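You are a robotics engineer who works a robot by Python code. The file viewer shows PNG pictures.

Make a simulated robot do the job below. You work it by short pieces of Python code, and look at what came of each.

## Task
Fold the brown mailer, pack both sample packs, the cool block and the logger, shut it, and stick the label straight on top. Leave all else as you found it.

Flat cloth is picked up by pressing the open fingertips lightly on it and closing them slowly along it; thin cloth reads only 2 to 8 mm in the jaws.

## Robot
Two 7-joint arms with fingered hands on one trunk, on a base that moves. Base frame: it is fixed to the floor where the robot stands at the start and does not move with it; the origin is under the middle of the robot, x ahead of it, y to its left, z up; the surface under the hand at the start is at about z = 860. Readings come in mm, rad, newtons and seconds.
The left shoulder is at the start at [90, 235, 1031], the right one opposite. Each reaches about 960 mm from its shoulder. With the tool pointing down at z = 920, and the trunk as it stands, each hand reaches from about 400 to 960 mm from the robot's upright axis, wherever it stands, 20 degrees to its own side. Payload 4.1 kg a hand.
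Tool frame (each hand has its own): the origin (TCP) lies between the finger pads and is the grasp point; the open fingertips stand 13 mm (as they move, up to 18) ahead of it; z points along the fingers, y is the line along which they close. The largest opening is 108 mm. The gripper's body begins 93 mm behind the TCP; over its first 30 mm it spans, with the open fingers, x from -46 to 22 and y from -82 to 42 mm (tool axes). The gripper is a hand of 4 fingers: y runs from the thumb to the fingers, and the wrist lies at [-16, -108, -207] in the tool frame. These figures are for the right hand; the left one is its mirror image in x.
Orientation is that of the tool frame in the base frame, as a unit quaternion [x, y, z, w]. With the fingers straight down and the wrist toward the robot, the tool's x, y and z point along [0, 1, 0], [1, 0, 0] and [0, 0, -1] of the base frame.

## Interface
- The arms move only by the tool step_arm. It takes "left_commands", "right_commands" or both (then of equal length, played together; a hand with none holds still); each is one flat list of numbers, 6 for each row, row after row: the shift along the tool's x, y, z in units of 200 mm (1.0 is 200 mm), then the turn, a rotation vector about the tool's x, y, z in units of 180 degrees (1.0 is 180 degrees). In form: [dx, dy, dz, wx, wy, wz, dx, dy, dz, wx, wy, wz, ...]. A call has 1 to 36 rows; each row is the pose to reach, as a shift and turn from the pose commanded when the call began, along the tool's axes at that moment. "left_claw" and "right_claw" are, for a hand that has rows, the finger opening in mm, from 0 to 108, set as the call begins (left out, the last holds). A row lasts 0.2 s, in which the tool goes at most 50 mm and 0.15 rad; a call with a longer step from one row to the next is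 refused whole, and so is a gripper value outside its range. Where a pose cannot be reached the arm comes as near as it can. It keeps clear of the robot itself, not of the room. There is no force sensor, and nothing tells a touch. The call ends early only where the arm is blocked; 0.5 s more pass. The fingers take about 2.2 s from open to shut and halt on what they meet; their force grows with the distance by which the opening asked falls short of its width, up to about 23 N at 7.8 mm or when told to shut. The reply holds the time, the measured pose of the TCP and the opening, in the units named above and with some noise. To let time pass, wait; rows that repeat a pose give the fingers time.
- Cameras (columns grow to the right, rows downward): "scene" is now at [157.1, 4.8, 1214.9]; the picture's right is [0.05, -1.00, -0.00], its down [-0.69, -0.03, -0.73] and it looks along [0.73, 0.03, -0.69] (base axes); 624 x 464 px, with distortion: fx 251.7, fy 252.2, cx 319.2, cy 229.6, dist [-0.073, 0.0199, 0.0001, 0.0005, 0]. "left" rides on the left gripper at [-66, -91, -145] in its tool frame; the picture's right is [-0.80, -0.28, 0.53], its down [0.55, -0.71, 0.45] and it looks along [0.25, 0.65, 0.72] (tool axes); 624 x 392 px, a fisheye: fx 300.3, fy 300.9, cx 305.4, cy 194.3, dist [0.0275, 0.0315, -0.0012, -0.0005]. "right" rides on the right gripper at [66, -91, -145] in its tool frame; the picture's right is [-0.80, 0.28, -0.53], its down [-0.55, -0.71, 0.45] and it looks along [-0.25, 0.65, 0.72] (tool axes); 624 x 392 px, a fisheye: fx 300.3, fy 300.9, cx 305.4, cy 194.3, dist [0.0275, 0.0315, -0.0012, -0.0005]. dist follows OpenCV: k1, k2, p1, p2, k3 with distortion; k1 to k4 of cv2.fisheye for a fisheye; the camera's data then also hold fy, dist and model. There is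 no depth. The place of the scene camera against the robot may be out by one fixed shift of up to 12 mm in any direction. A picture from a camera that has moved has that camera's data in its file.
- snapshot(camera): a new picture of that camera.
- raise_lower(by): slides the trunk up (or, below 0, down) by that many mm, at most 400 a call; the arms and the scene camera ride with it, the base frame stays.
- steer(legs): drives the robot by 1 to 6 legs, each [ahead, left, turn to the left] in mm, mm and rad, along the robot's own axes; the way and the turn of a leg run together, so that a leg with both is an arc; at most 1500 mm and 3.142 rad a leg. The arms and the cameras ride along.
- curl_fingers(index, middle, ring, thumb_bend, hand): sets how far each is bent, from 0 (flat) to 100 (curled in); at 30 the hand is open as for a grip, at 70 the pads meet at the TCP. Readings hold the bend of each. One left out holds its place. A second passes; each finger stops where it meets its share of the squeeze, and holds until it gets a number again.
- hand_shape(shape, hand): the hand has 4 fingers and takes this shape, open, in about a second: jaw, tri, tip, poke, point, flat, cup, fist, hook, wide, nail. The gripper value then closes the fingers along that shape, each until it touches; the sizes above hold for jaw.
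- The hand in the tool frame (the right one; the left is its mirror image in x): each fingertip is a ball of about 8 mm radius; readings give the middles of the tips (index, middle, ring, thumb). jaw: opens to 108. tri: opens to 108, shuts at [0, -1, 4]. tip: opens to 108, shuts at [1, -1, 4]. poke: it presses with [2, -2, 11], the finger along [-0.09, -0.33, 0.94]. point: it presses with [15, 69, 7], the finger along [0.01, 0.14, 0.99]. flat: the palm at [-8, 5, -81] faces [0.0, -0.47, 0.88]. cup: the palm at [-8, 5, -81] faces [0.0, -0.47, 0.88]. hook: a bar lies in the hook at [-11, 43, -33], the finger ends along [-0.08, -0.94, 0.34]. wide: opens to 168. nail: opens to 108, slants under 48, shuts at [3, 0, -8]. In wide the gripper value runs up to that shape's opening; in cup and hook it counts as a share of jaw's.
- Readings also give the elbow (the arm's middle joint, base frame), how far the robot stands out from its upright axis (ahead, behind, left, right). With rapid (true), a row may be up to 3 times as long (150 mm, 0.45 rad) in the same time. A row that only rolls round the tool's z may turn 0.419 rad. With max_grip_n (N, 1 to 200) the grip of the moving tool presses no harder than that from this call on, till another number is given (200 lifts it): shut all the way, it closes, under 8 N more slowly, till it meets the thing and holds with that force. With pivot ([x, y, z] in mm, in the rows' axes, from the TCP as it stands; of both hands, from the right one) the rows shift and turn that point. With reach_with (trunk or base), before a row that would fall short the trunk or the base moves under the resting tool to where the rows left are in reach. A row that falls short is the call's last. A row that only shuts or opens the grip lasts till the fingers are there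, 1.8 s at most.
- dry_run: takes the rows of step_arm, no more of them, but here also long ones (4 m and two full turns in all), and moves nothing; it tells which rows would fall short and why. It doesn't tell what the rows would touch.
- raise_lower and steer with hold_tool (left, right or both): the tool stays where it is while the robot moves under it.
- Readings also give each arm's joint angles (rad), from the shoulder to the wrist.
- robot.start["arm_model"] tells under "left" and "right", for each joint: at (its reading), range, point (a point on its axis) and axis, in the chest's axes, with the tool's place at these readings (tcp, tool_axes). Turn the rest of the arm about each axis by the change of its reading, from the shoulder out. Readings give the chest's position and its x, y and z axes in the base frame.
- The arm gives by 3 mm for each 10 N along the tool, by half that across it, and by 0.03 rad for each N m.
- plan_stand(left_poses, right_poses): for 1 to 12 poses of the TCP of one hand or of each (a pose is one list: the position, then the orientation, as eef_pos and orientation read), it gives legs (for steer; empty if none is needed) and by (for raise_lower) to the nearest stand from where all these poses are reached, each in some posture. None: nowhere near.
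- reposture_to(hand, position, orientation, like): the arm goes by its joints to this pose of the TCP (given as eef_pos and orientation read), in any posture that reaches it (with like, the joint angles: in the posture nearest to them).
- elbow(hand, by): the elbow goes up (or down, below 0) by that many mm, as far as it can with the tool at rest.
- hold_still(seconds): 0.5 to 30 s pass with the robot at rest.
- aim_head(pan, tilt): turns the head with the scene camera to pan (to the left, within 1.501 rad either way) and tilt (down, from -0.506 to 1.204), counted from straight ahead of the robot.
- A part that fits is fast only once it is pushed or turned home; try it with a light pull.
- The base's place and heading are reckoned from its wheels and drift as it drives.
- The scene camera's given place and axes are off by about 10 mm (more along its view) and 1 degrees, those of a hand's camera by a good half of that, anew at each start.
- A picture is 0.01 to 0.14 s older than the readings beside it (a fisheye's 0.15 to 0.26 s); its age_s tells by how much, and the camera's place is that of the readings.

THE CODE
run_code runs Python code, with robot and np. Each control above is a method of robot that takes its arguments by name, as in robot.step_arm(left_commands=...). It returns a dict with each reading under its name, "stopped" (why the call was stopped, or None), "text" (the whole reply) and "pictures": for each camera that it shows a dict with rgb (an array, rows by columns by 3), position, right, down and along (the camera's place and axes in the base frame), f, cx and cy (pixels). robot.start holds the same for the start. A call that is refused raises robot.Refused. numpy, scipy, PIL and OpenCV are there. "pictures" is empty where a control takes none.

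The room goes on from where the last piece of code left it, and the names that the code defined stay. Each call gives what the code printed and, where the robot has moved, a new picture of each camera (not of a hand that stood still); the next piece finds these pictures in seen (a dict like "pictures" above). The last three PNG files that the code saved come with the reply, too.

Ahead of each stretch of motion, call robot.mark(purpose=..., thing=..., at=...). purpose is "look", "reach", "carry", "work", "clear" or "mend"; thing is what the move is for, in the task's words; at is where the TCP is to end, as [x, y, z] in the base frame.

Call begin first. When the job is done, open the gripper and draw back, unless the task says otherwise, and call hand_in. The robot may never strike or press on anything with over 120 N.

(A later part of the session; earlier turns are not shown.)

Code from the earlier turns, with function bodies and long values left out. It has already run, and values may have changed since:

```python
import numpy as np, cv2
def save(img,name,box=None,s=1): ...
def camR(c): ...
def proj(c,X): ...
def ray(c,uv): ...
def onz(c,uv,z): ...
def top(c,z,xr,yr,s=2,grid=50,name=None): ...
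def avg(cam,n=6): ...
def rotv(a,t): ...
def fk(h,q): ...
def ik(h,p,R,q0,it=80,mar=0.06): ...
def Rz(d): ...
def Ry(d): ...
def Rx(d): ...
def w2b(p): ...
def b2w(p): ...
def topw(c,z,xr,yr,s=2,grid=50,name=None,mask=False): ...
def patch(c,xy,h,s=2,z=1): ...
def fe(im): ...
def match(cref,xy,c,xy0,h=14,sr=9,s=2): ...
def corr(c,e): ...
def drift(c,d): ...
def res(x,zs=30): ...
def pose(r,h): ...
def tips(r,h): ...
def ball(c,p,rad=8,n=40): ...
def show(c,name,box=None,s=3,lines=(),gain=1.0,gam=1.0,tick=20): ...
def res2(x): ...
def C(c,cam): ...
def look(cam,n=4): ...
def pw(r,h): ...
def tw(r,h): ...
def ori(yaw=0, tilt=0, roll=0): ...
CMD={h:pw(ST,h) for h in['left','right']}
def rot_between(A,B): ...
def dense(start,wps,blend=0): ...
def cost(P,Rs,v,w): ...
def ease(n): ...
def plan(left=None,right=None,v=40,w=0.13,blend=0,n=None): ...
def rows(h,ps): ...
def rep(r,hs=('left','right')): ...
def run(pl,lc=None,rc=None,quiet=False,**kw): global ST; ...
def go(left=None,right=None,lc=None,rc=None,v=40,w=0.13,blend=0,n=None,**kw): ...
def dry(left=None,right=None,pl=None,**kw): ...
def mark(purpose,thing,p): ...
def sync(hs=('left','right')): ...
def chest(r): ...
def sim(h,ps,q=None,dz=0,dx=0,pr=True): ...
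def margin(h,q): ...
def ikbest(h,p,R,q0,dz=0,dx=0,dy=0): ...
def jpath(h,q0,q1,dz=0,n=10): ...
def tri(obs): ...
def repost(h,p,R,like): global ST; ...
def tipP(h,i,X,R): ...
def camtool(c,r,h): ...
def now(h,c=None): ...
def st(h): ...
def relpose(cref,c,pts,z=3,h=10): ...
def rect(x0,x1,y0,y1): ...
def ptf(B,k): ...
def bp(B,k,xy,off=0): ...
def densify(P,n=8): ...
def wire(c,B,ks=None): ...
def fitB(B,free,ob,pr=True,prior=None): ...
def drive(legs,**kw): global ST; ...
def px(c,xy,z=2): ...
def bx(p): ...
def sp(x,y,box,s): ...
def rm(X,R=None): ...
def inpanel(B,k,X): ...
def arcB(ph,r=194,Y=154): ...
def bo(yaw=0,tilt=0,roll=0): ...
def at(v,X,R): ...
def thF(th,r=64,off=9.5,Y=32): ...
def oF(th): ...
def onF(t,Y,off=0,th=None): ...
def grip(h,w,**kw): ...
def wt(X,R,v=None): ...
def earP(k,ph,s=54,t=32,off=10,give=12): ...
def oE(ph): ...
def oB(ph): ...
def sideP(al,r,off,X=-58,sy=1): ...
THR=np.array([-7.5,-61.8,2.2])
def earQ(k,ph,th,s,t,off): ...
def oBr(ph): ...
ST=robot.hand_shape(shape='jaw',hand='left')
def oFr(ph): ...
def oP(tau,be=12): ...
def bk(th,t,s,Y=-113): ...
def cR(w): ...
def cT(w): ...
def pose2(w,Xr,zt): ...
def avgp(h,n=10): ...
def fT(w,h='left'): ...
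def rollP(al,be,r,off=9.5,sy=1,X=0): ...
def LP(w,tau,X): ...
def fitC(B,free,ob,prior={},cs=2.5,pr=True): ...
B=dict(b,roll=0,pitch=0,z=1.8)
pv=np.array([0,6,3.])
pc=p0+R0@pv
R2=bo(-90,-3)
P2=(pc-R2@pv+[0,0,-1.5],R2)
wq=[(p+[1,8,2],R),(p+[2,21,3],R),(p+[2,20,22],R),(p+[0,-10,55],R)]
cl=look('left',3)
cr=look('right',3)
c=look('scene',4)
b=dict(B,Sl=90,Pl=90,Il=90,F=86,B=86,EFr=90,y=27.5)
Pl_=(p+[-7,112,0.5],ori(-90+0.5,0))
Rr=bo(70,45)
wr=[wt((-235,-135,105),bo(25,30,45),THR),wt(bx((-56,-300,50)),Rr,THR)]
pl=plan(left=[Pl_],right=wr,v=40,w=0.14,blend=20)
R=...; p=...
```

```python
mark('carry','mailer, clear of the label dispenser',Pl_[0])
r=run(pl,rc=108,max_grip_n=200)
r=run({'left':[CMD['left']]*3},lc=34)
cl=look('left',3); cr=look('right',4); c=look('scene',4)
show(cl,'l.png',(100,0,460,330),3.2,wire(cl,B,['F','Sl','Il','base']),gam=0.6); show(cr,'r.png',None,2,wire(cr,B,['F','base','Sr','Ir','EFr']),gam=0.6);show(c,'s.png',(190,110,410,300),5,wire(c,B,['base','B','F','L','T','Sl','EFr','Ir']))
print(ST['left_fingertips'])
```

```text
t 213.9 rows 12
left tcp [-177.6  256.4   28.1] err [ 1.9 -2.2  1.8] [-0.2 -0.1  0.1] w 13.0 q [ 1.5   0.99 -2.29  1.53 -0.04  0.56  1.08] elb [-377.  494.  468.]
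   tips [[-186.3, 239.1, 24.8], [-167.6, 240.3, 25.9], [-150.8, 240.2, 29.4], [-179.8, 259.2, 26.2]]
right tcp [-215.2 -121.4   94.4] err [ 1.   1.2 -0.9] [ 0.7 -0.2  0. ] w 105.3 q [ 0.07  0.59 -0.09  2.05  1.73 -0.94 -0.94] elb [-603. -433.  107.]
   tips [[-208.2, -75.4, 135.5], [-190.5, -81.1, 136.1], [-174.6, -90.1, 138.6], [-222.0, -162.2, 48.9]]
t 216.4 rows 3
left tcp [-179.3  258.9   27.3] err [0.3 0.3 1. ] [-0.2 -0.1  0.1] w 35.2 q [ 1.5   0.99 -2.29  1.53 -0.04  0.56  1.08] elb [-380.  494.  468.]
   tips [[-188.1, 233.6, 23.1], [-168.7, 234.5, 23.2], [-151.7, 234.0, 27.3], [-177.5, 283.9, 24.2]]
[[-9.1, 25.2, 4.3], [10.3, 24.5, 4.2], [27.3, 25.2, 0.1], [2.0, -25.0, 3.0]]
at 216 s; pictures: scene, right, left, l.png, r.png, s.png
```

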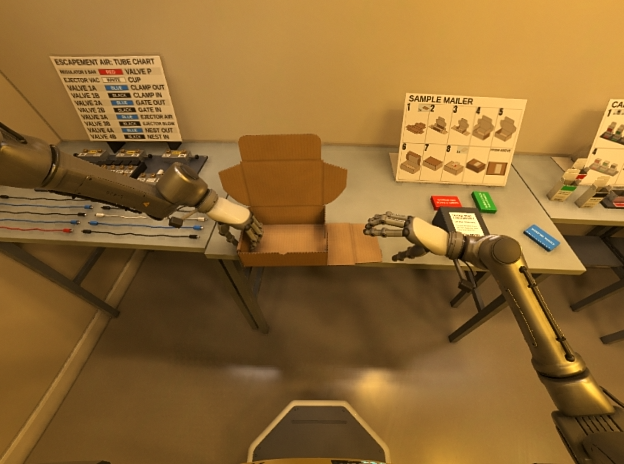

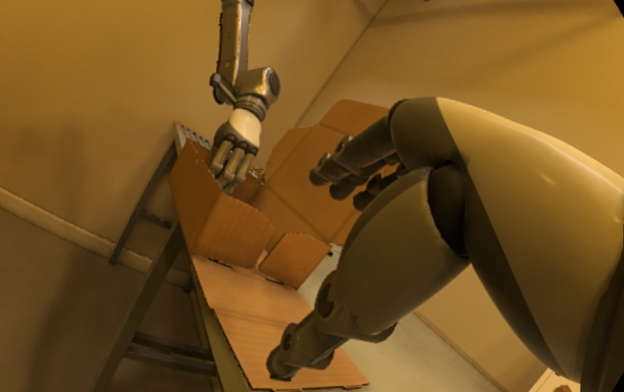

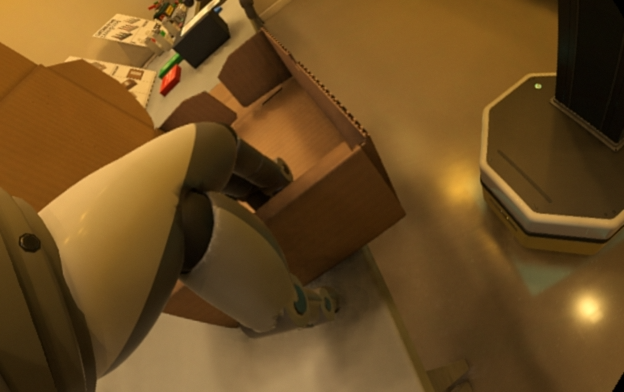

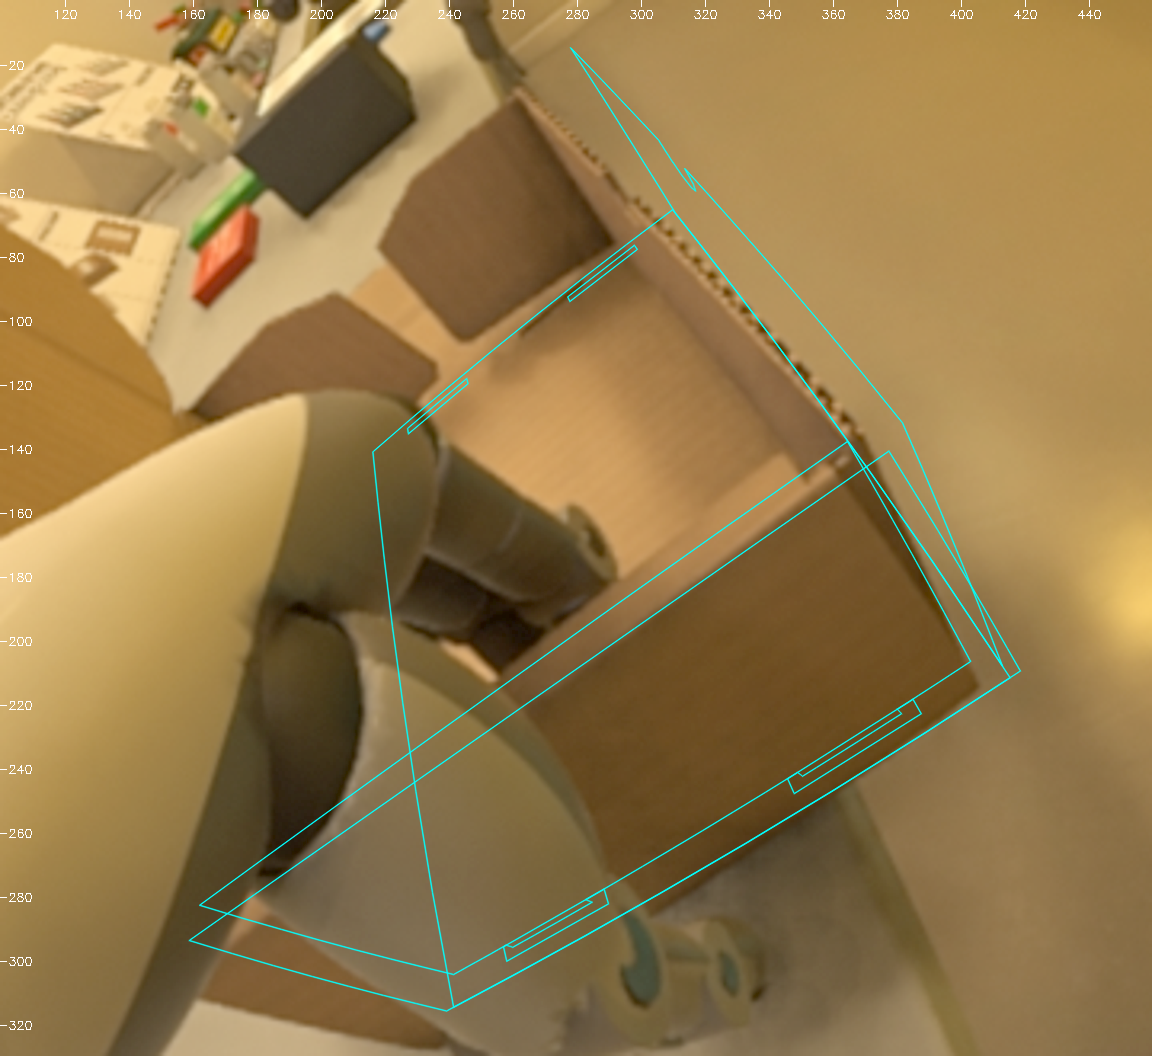

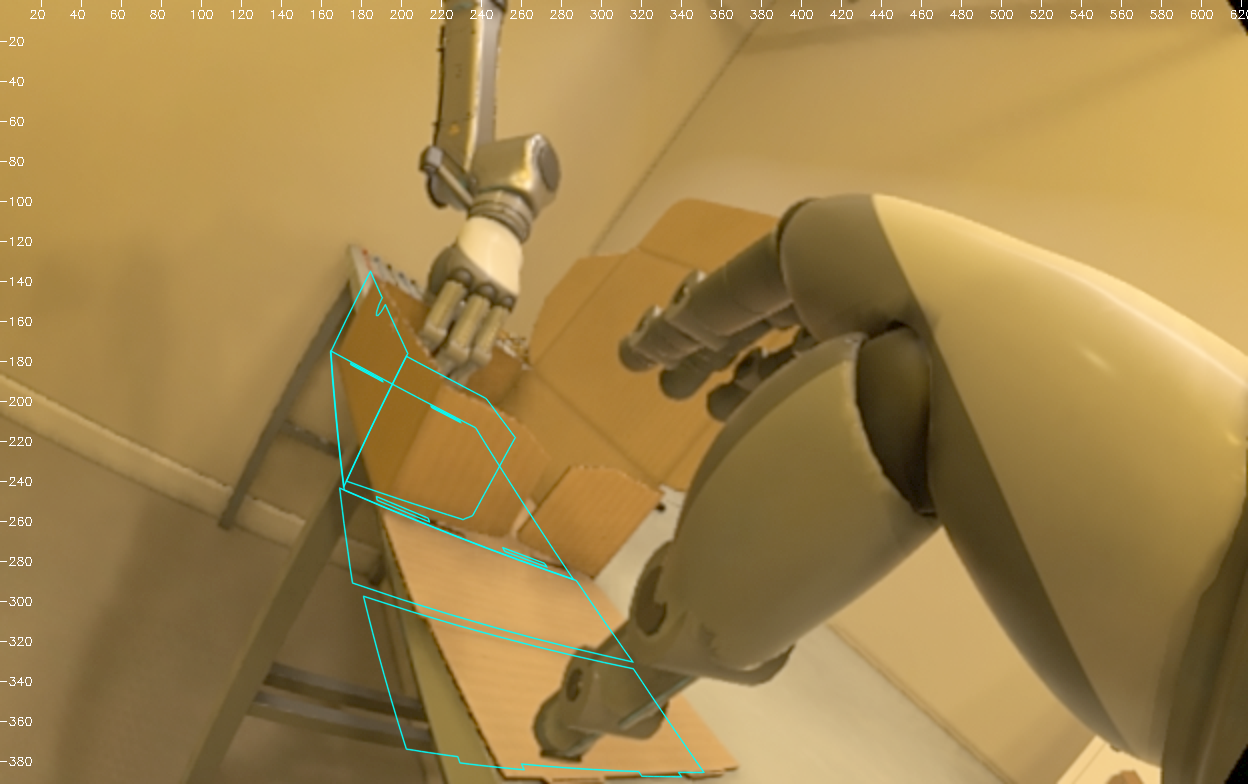

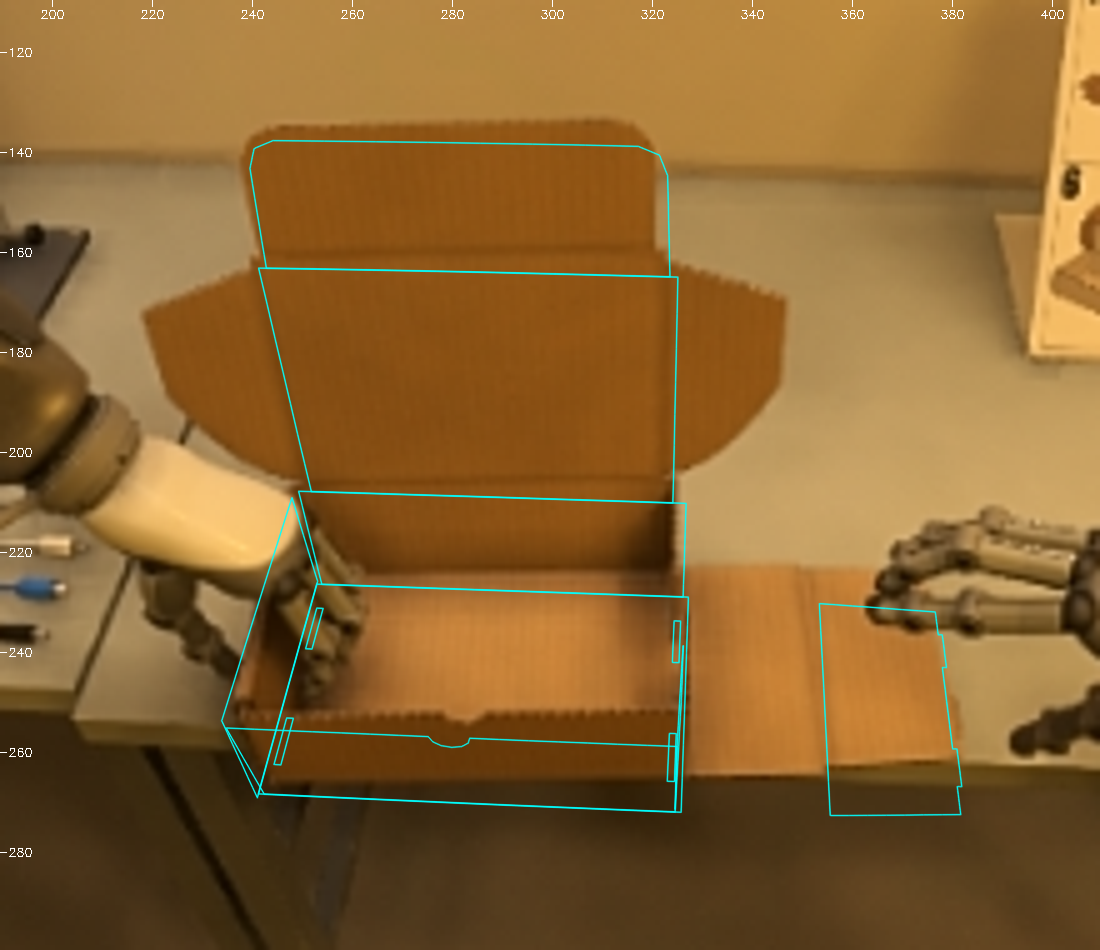

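```python
c=look('scene',8); cr=look('right',5)
show(c,'s.png',(220,195,300,280),12,gam=0.6,tick=10)
show(c,'s2.png',(215,125,395,285),6.5,gam=0.8,tick=10)
show(cr,'r.png',(150,120,380,392),4.2,gam=0.6,tick=10)
```

```text
at 216 s; pictures: s.png, s2.png, r.png
```

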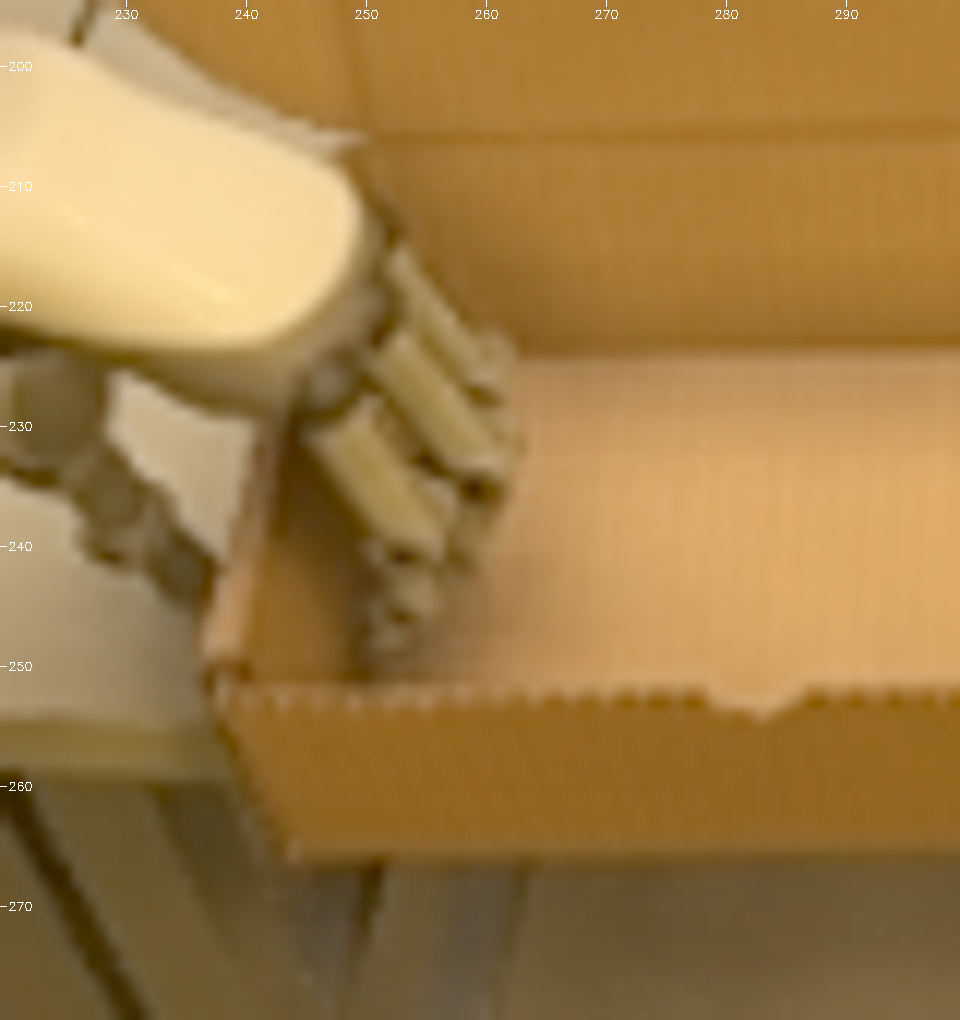

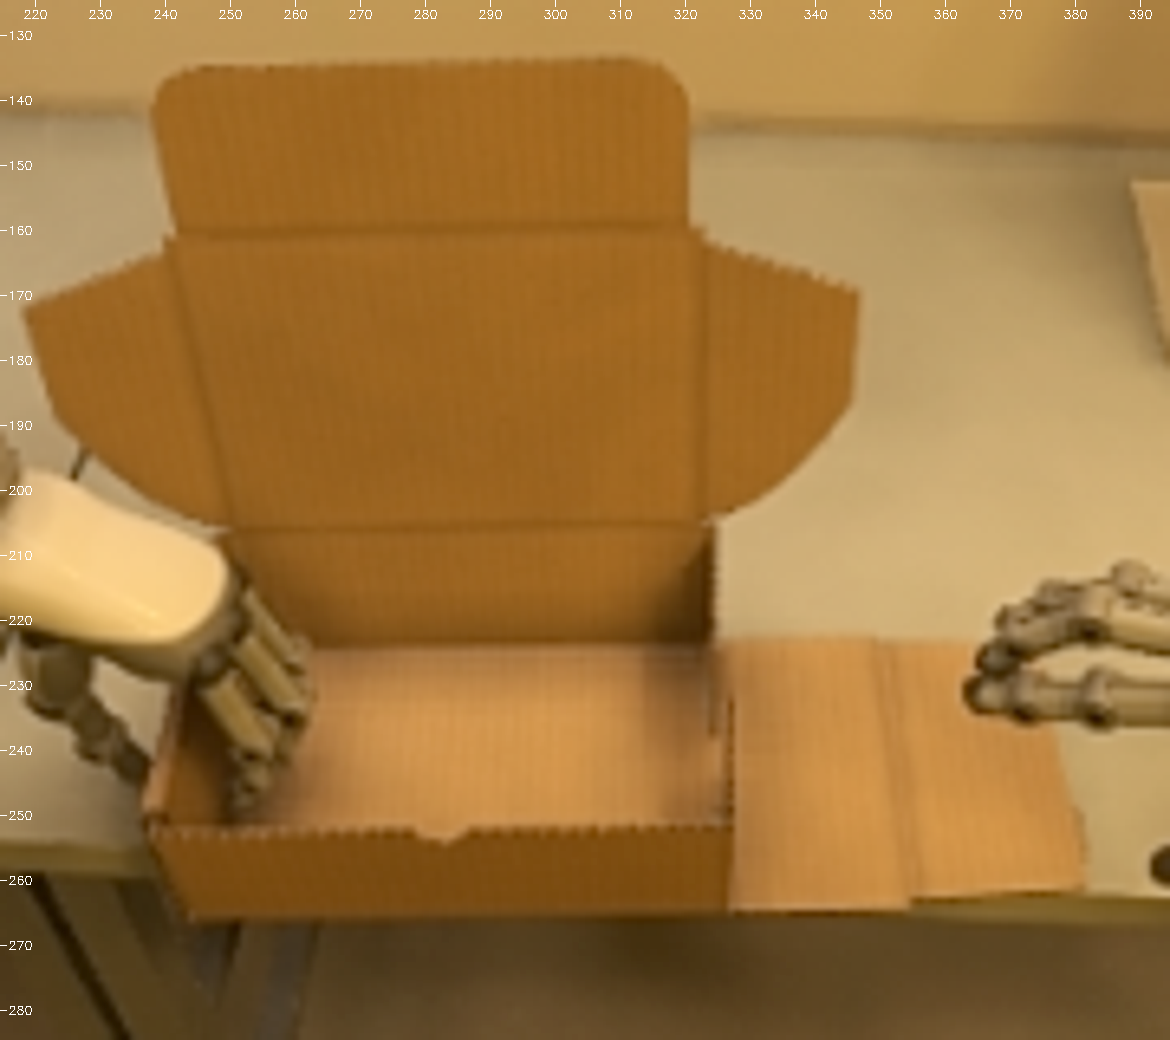

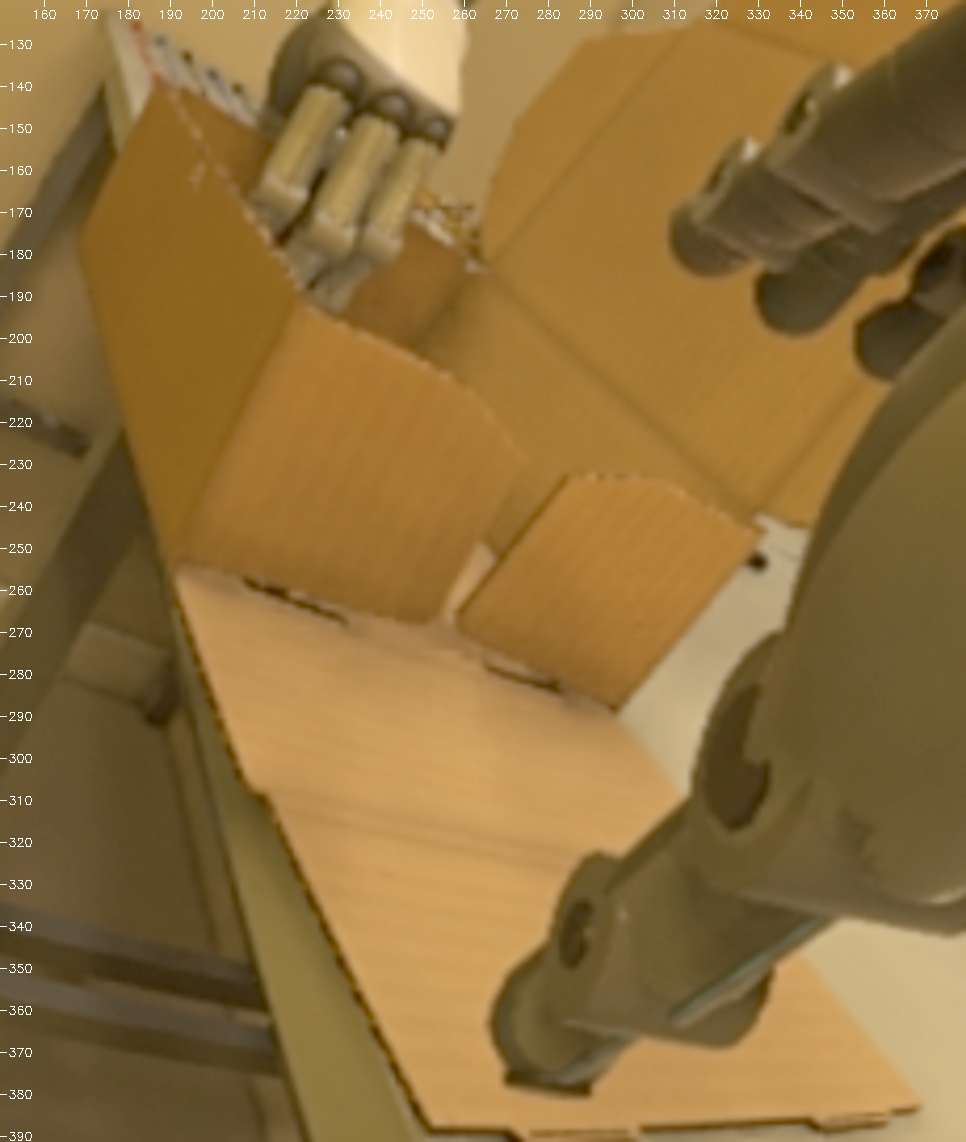

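```python
cl=look('left',3)
ob=[(c,'T',(370,0),(279.5,134)),(c,'L',(303,107),(240,160.8)),(c,'L',(303,-107),(322.8,159.5)),(c,'Wr',(272,-172),(346.8,169.3)),(c,'Wl',(272,172),(218,172)),(c,'B',(154,-114.7),(324.5,205.3)),
(c,'F',(-152.5,114.7),(238,252.3)),(c,'F',(-152.5,-114.7),(327.3,251.3)),(c,'F',(-77,114.7),(244.5,265.8)),(c,'Sr',(-79.5,-118),(327.5,264.8)),(c,'Sr',(-79.5,-193.5),(354.3,264.3)),(c,'Ir',(-72,-271.8),(381.3,261.7)),
(cr,'F',(-152.5,-114.7),(221,191)),(cr,'F',(-152.5,114.7),(187.5,139)),(cr,'Sr',(-79.5,-118),(190.5,255)),(cr,'Sr',(-79.5,-193.5),(208.5,307.5)),(cr,'Ir',(-72,-271.8),(252,388)),(cr,'Ir',(72,-271.8),(368.5,383)),(cr,'B',(154,-114.7),(331,245)),(cr,'EBr',(135,-186),(284.5,233)),(cr,'EBr',(83,-184),(258.5,267)),(cr,'EFr',(-135,-186),(275,229)),(cr,'EFr',(-83,-184),(253,267)),
(cl,'Sl',(-79.5,118),(405,214.5)),(cl,'Sl',(-79.5,193.5),(363.5,150)),(cl,'Pl',(-75.5,199.8),(344.5,141)),(cl,'F',(-152.5,-114.7),(262,28)),(cl,'EFr',(-135,-186),(218,76.5)),(cl,'EBr',(135,-186),(204.5,91))]
b=fitC(dict(B,a=4),['x','y','a','B','F','Sl','EFr','EBr'],ob,dict(Sl=3))
for uv in [(220,254),(235,254.5),(365,262),(390,263)]: print(b2w(onz(c,uv,860)).round(1))
for uv in [(191,265),(212,314),(250,390)]: print(b2w(onz(cr,uv,860)).round(1))
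print(bp(b,'Ir',(-72,-271.8)),bp(b,'Sr',(-79.5,-193.5)))
show(c,'s.png',(220,195,300,280),12,wire(c,b,['Il','Sl'])+[(wire(c,dict(b,Il=80),['Il'])[0],(255,0,255))],gam=0.6,tick=10)
print('finger box',[(Rz(-b['a'])@(t-[b['x'],b['y'],0])).round(1) for t in tw(ST,'left')])
```

```text
{'x': -152.3, 'y': 136.3, 'a': 4.2, 'B': 85.4, 'F': 83.4, 'Sl': 90.0, 'EFr': 85.8, 'EBr': 95.2} z 1.8 cam [('scene', array([-0.7,  0.5, -0.1])), ('right', array([0.7, 1.1, 1.7])), ('left', array([-0. , -1.7,  1.4]))] res [-1.3  0.6 -0.4  0.3 -0.2 -0.1  0.2  0.3  0.   0.   0.4 -1.1 -0.3  0.4 -0.  -0.   0.5 -0.4  0.2  0.   0.3 -0.   0.4 -0.3  1.6 -0.4  0.1 -0.2 -0.1  1.7 -0.2 -0.2 -0.9
 -0.4 -0.2 -0.2  1.7  0.6  0.3 -0.3  0.8  0.7 -0.1 -0.5 -1.   0.4  0.3 -0.7 -3.7 -1.   2.7  5.7 -0.3 -0.1 -0.5 -0.9  0.2  3.8]
[[-201.5  328.7    0. ]]
[[-200.7  283.5    0. ]]
[[-206.6  -93.1    0. ]]
[[-206.7 -164.1    0. ]]
[[-225.1   -4.3    0. ]]
[[-216.3  -70.9    0. ]]
[[-206.5 -143.2    0. ]]
[-204.25 -140.      1.8 ] [-217.46  -62.46    1.8 ]
finger box [array([-28.6,  99.6,  23.1]), array([-9.1, 99.1, 23.2]), array([ 7.8, 97.3, 27.3]), array([-14.3, 149. ,  24.2])]
at 216 s; pictures: s.png
```

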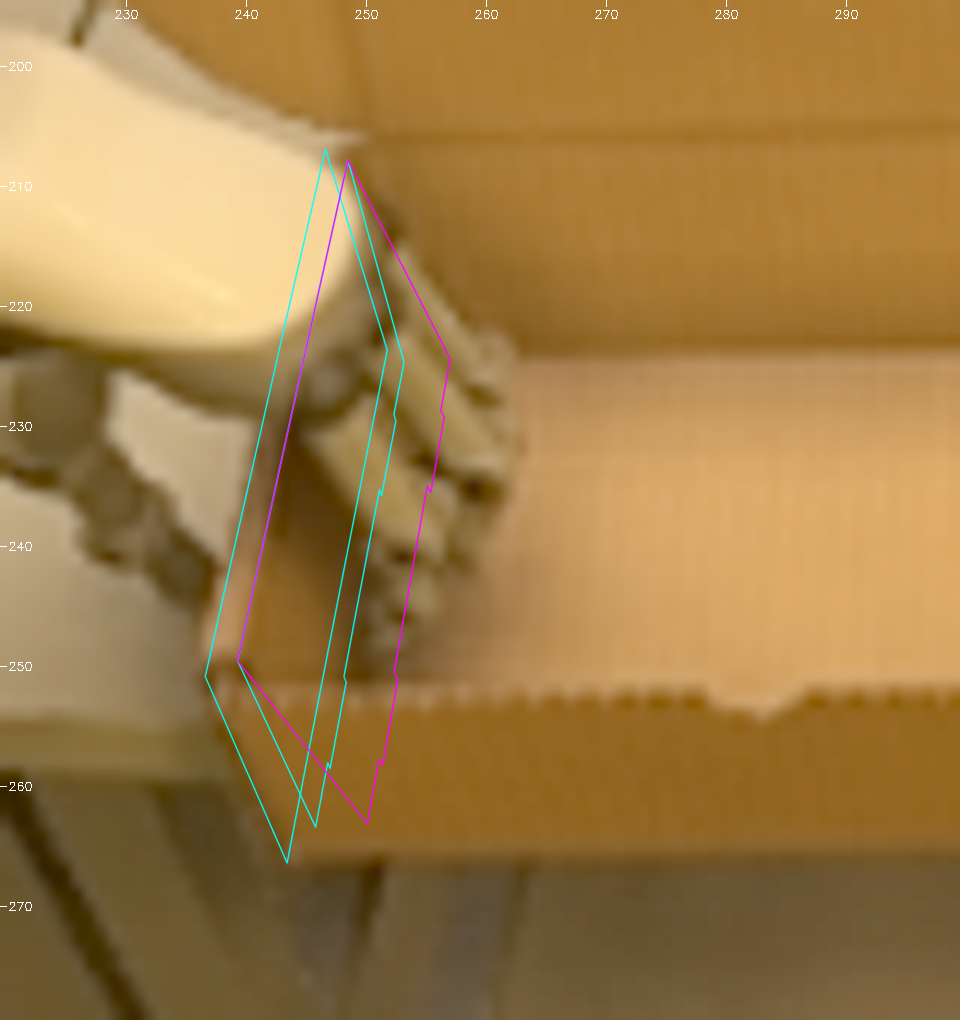

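```python
B=b
p,R=CMD['left']
P1=(p+[0,-6,-1],ori(-88,0)); P2=(p+[-9,-6,-1],ori(-96,0))
mark('mend','mailer, to overhang the table edge again',P2[0])
pl=plan(left=[P1],n=2); pl['left']+=[pl['left'][-1]]*2
r=run(pl,lc=0)
r=go(left=[P2],n=4)
cl=look('left',2); cr=look('right',3); c=look('scene',4)
b=dict(B,x=-173,y=137,a=-2.5)
show(cr,'r.png',(60,100,420,392),3,wire(cr,b,['F','base','Sr','Ir','EFr']),gam=0.6);show(c,'s.png',(190,110,410,300),5,wire(c,b,['base','B','F','L','T','Sl','EFr','Ir']))
print(ST['left_fingertips'])
```

```text
t 217.7 rows 4
left tcp [-179.5  251.7   25.3] err [ 0.1 -0.9 -0. ] [-0.2  0.  -0.2] w 8.3 q [ 1.5   0.99 -2.28  1.55 -0.03  0.54  1.1 ] elb [-380.  492.  467.]
   tips [[-187.4, 241.0, 20.5], [-169.7, 242.0, 20.8], [-150.8, 239.7, 25.1], [-179.7, 264.9, 21.7]]
t 219.2 rows 4
left tcp [-188.3  253.2   25.1] err [ 0.2  0.6 -0.2] [-0.4 -0.1 -0.1] w 4.0 q [ 1.49  0.98 -2.25  1.51 -0.14  0.64  1.08] elb [-379.  488.  460.]
   tips [[-189.9, 245.6, 20.9], [-177.5, 244.6, 22.3], [-162.2, 247.0, 25.6], [-187.9, 264.7, 21.7]]
[[-0.7, 7.7, 4.2], [11.7, 7.4, 2.9], [26.7, 3.4, -0.4], [-0.8, -11.5, 3.3]]
at 219 s; pictures: scene, left, r.png, s.png
```

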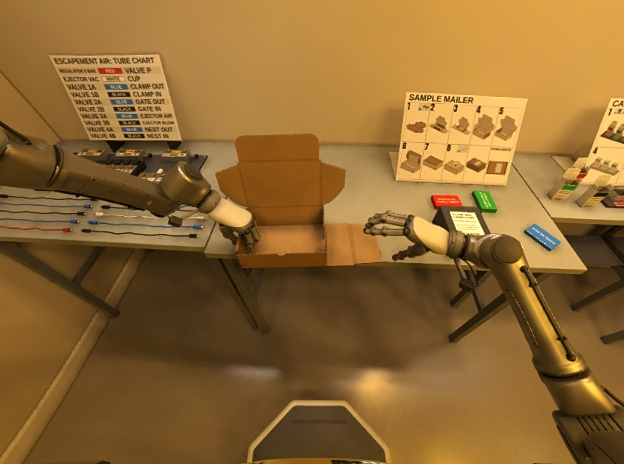

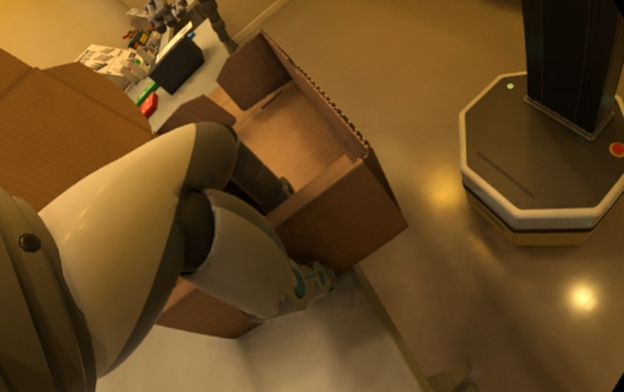

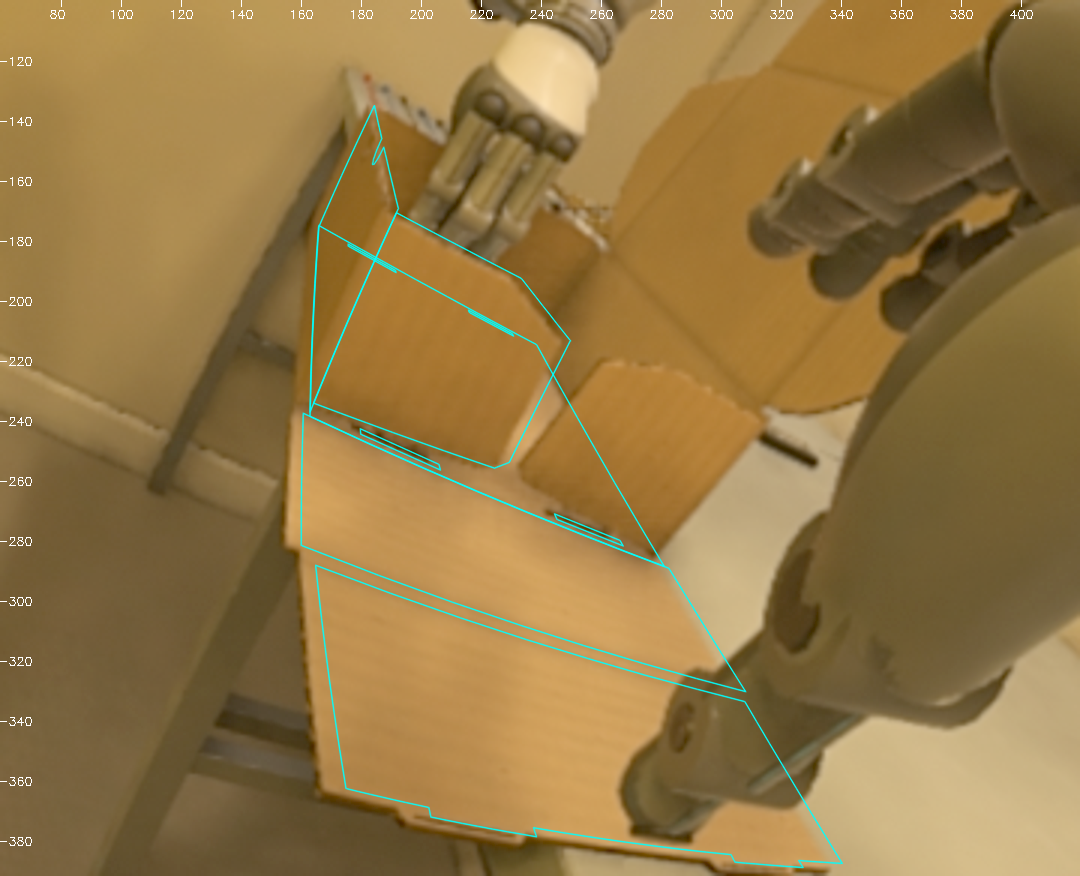

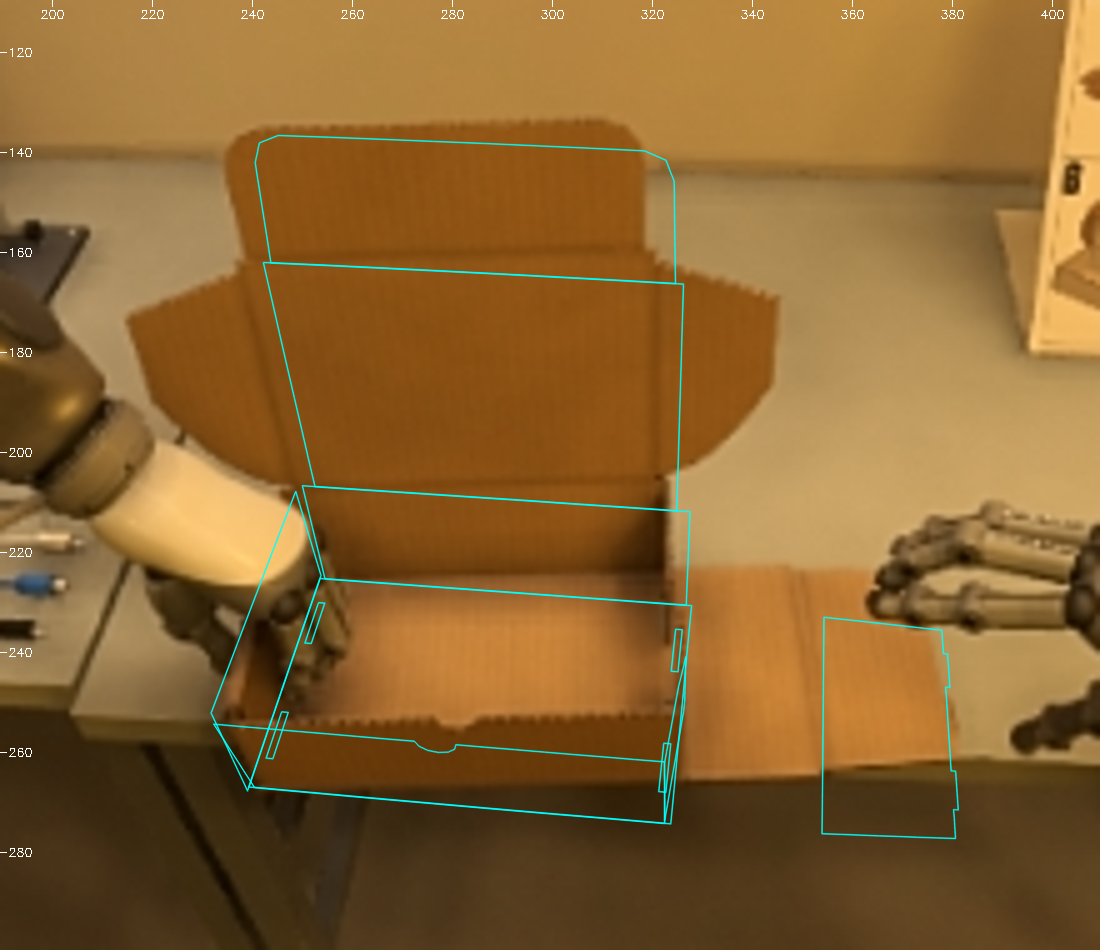

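```python
cl=look('left',2); cr=look('right',2); c=look('scene',3)
show(cr,'r.png',(60,100,420,392),3,wire(cr,b,['F','base','Sr','Ir','EFr']),gam=0.6);show(c,'s.png',(190,110,410,300),5,wire(c,b,['base','B','F','L','T','Sl','EFr','Ir']))
show(cl,'l.png',(100,0,460,360),3,wire(cl,b,['F','Sl','Il','base']),gam=0.6)
for k in ('scene','right','left'):
    s=robot.snapshot(camera=k); print(k,{a:v for a,v in s['pictures'][k].items() if a in('age_s','position')}, s['text'][:200])
```

```text
scene {'position': array([ -22.2,  236. , 1462.4]), 'age_s': 0.079} taken
right {'position': array([297.3,  13.9, 990.4]), 'age_s': 0.191} taken
left {'position': array([ 276.1,  627.3, 1028.4]), 'age_s': 0.184} taken
at 219 s; pictures: r.png, s.png, l.png
```

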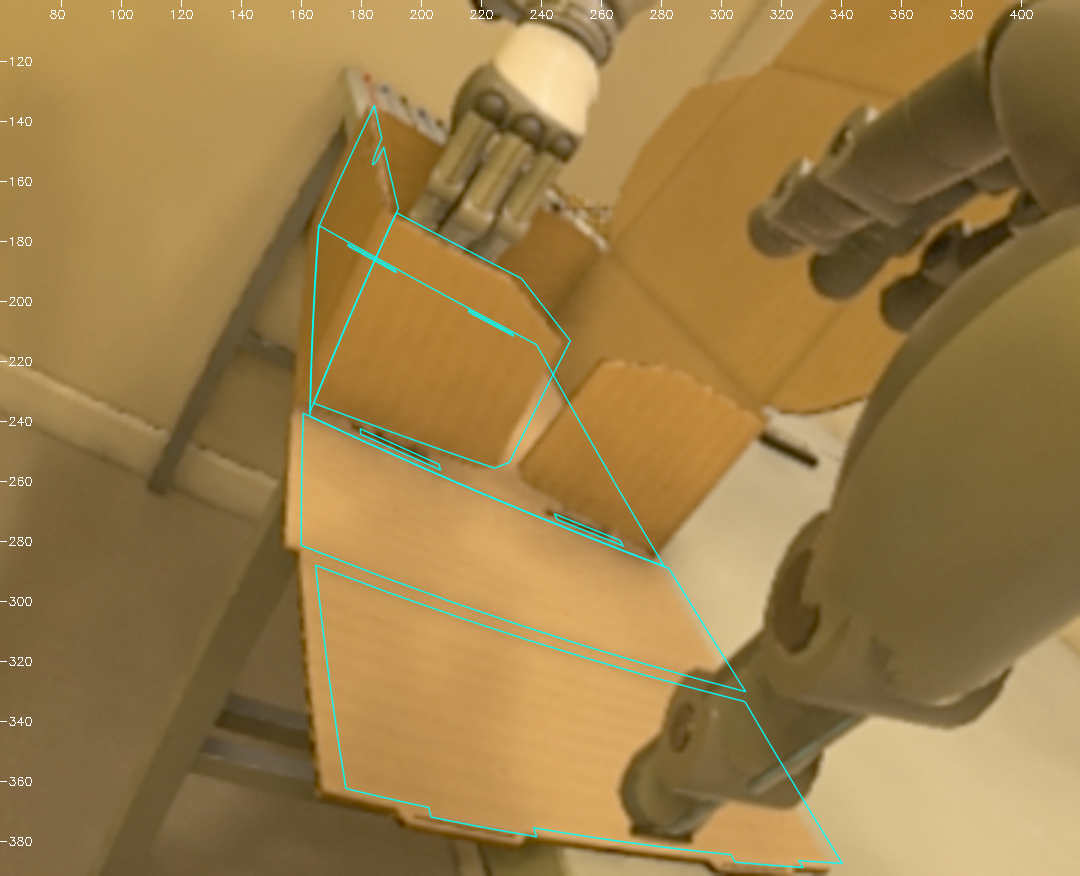

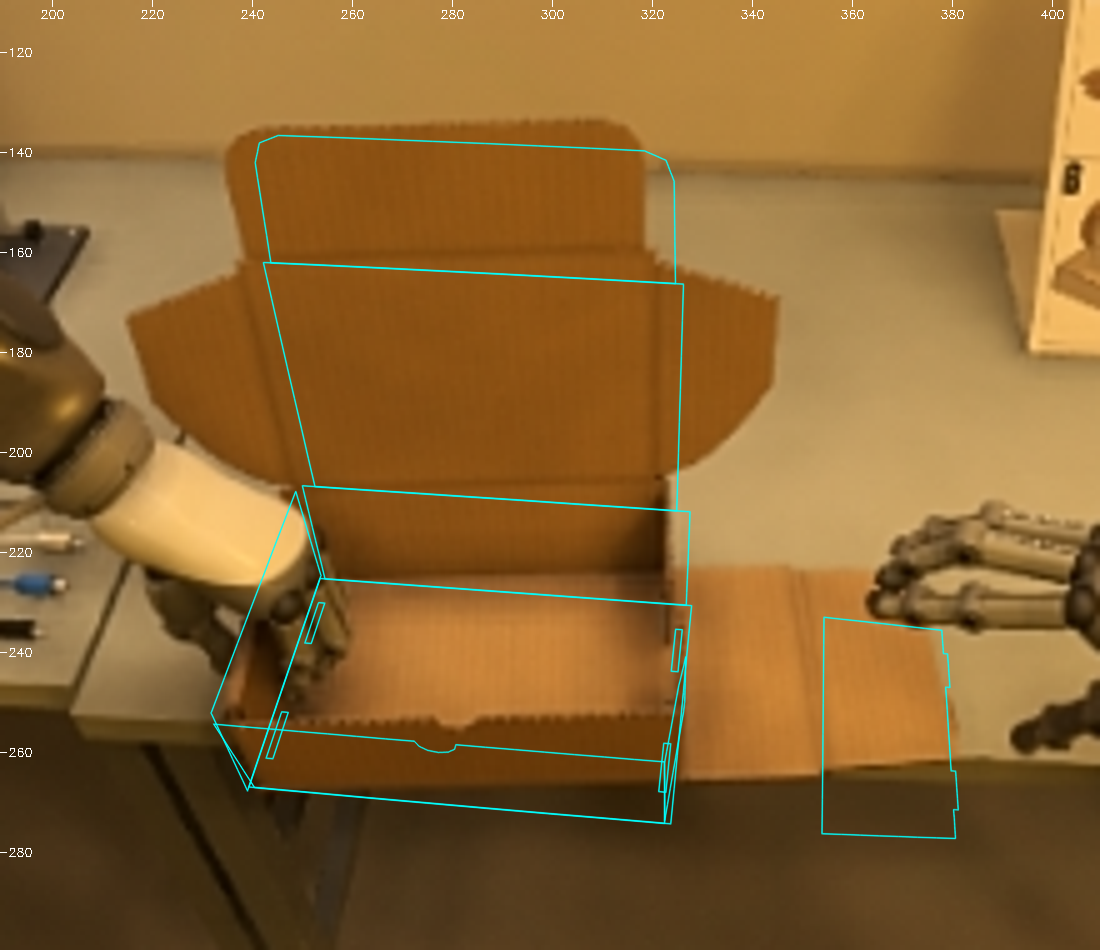

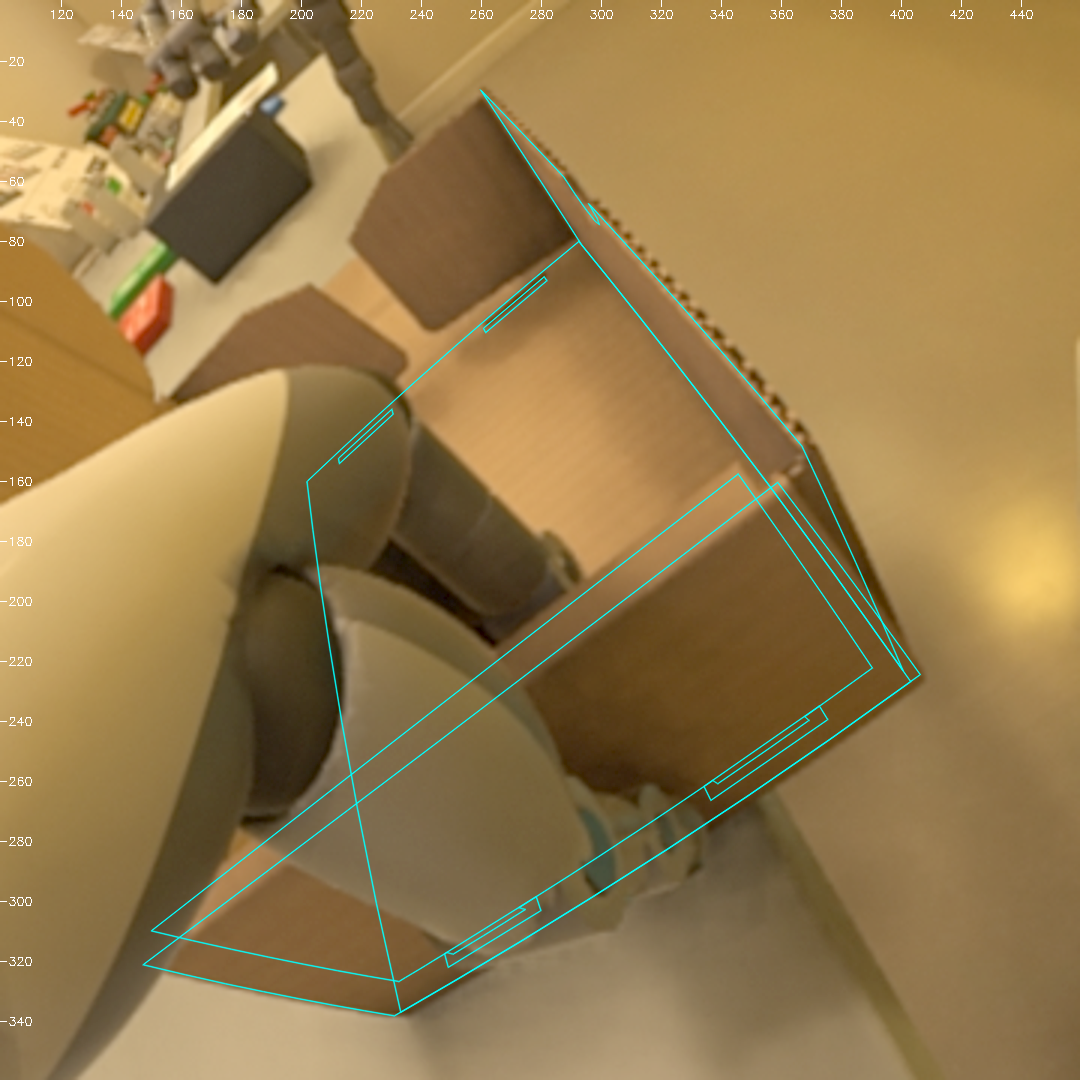

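```python
B.update(x=-157,y=140,a=5)
Rh=ori(75,28)
wr=[wt((-150,-135,48),ori(73,36),THR),wt(bx((96,-245,26)),Rh,THR)]
PL=(np.array([-170,240,27.]),ori(-92,0))
mark('mend','right side panel of the mailer',wr[-1][0])
pl=plan(left=[PL],right=wr,v=30,blend=20); r=dry(pl=pl)
p,R=wr[-1]; print('wr',(p+R@[-16,-108,-207]).round(),'cam',(p+R@[66,-91,-145]).round(),'ring',(p+R@[-28,62,0]).round(),'idx',(p+R@[9,62,4]).round())
print(bp(B,'Wr',(218,-172)),bp(B,'Wr',(172,-138)),bp(B,'B',(154,-114.7)))
```

```text
9 every row is in reach
left fingertips at the last pose, as now bent (base frame): [[369.0, 524.0, 882.0], [381.0, 527.0, 883.0], [396.0, 532.0, 887.0], [366.0, 543.0, 883.0]]
right fingertips at the last pose, as now bent (base frame): [[550.0, 336.0, 944.0], [568.0, 336.0, 944.0], [586.0, 332.0, 948.0], [557.0, 227.0, 887.0]]
wr [ -68. -232.  189.] cam [-136. -168.  142.] ring [ 8.  4. 86.] idx [-27.  15.  83.]
[-53.99 -23.64 142.34] [-60.64   9.9   96.49] [-64.12  32.99  78.55]
at 219 s; pictures: scene
```

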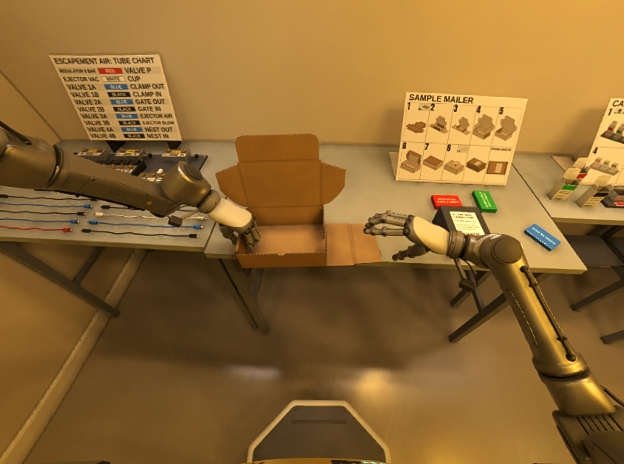

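```python
TH60=np.array([-3.7,-37.8,3.4]); Rh=ori(75,22)
wr=[wt((-150,-140,52),ori(73,33),TH60),wt(bx((96,-258,24)),Rh,TH60)]
pl=plan(left=[PL],right=wr,v=28,blend=20)
p,R=wr[-1]; print('wr',(p+R@[-16,-108,-207]).round(),'cam',(p+R@[66,-91,-145]).round(),'ring',(p+R@[-28,55,-40]).round(),'idx',(p+R@[9,55,-40]).round())
r=run(pl,lc=60,rc=60)
cl=look('left',2); cr=look('right',3); c=look('scene',6)
show(c,'s.png',(210,125,410,285),6,gam=0.8,tick=10); show(cr,'r.png',None,2,wire(cr,B,['base','Sr','Ir','EFr']),gam=0.7); show(c,'s2.png',(220,195,300,280),10,gam=0.6,tick=10)
```

```text
wr [ -64. -251.  193.] cam [-133. -192.  142.] ring [  3. -48.  99.] idx [-33. -38.  99.]
t 221.5 rows 9
left tcp [-170.7  239.8   24.6] err [-0.7 -0.2 -2.4] [-0.3  0.2 -0.3] w 59.5 q [ 1.49  0.95 -2.24  1.48 -0.1   0.61  1.13] elb [-373.  482.  455.]
   tips [[-180.4, 202.7, 20.6], [-162.6, 201.3, 20.8], [-144.5, 200.4, 25.2], [-164.6, 277.5, 20.9]]
right tcp [-32.  -73.6  42.5] err [1.7 1.4 1.2] [0.4 0.1 0.1] w 60.0 q [ 0.68  0.51 -0.4   1.38  1.5  -1.1  -0.9 ] elb [-395. -357.  182.]
   tips [[-31.7, -34.9, 52.3], [-13.3, -41.5, 52.8], [2.6, -46.9, 57.7], [-37.2, -107.2, 25.7]]
at 222 s; pictures: scene, right, left, s.png, r.png, s2.png
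```

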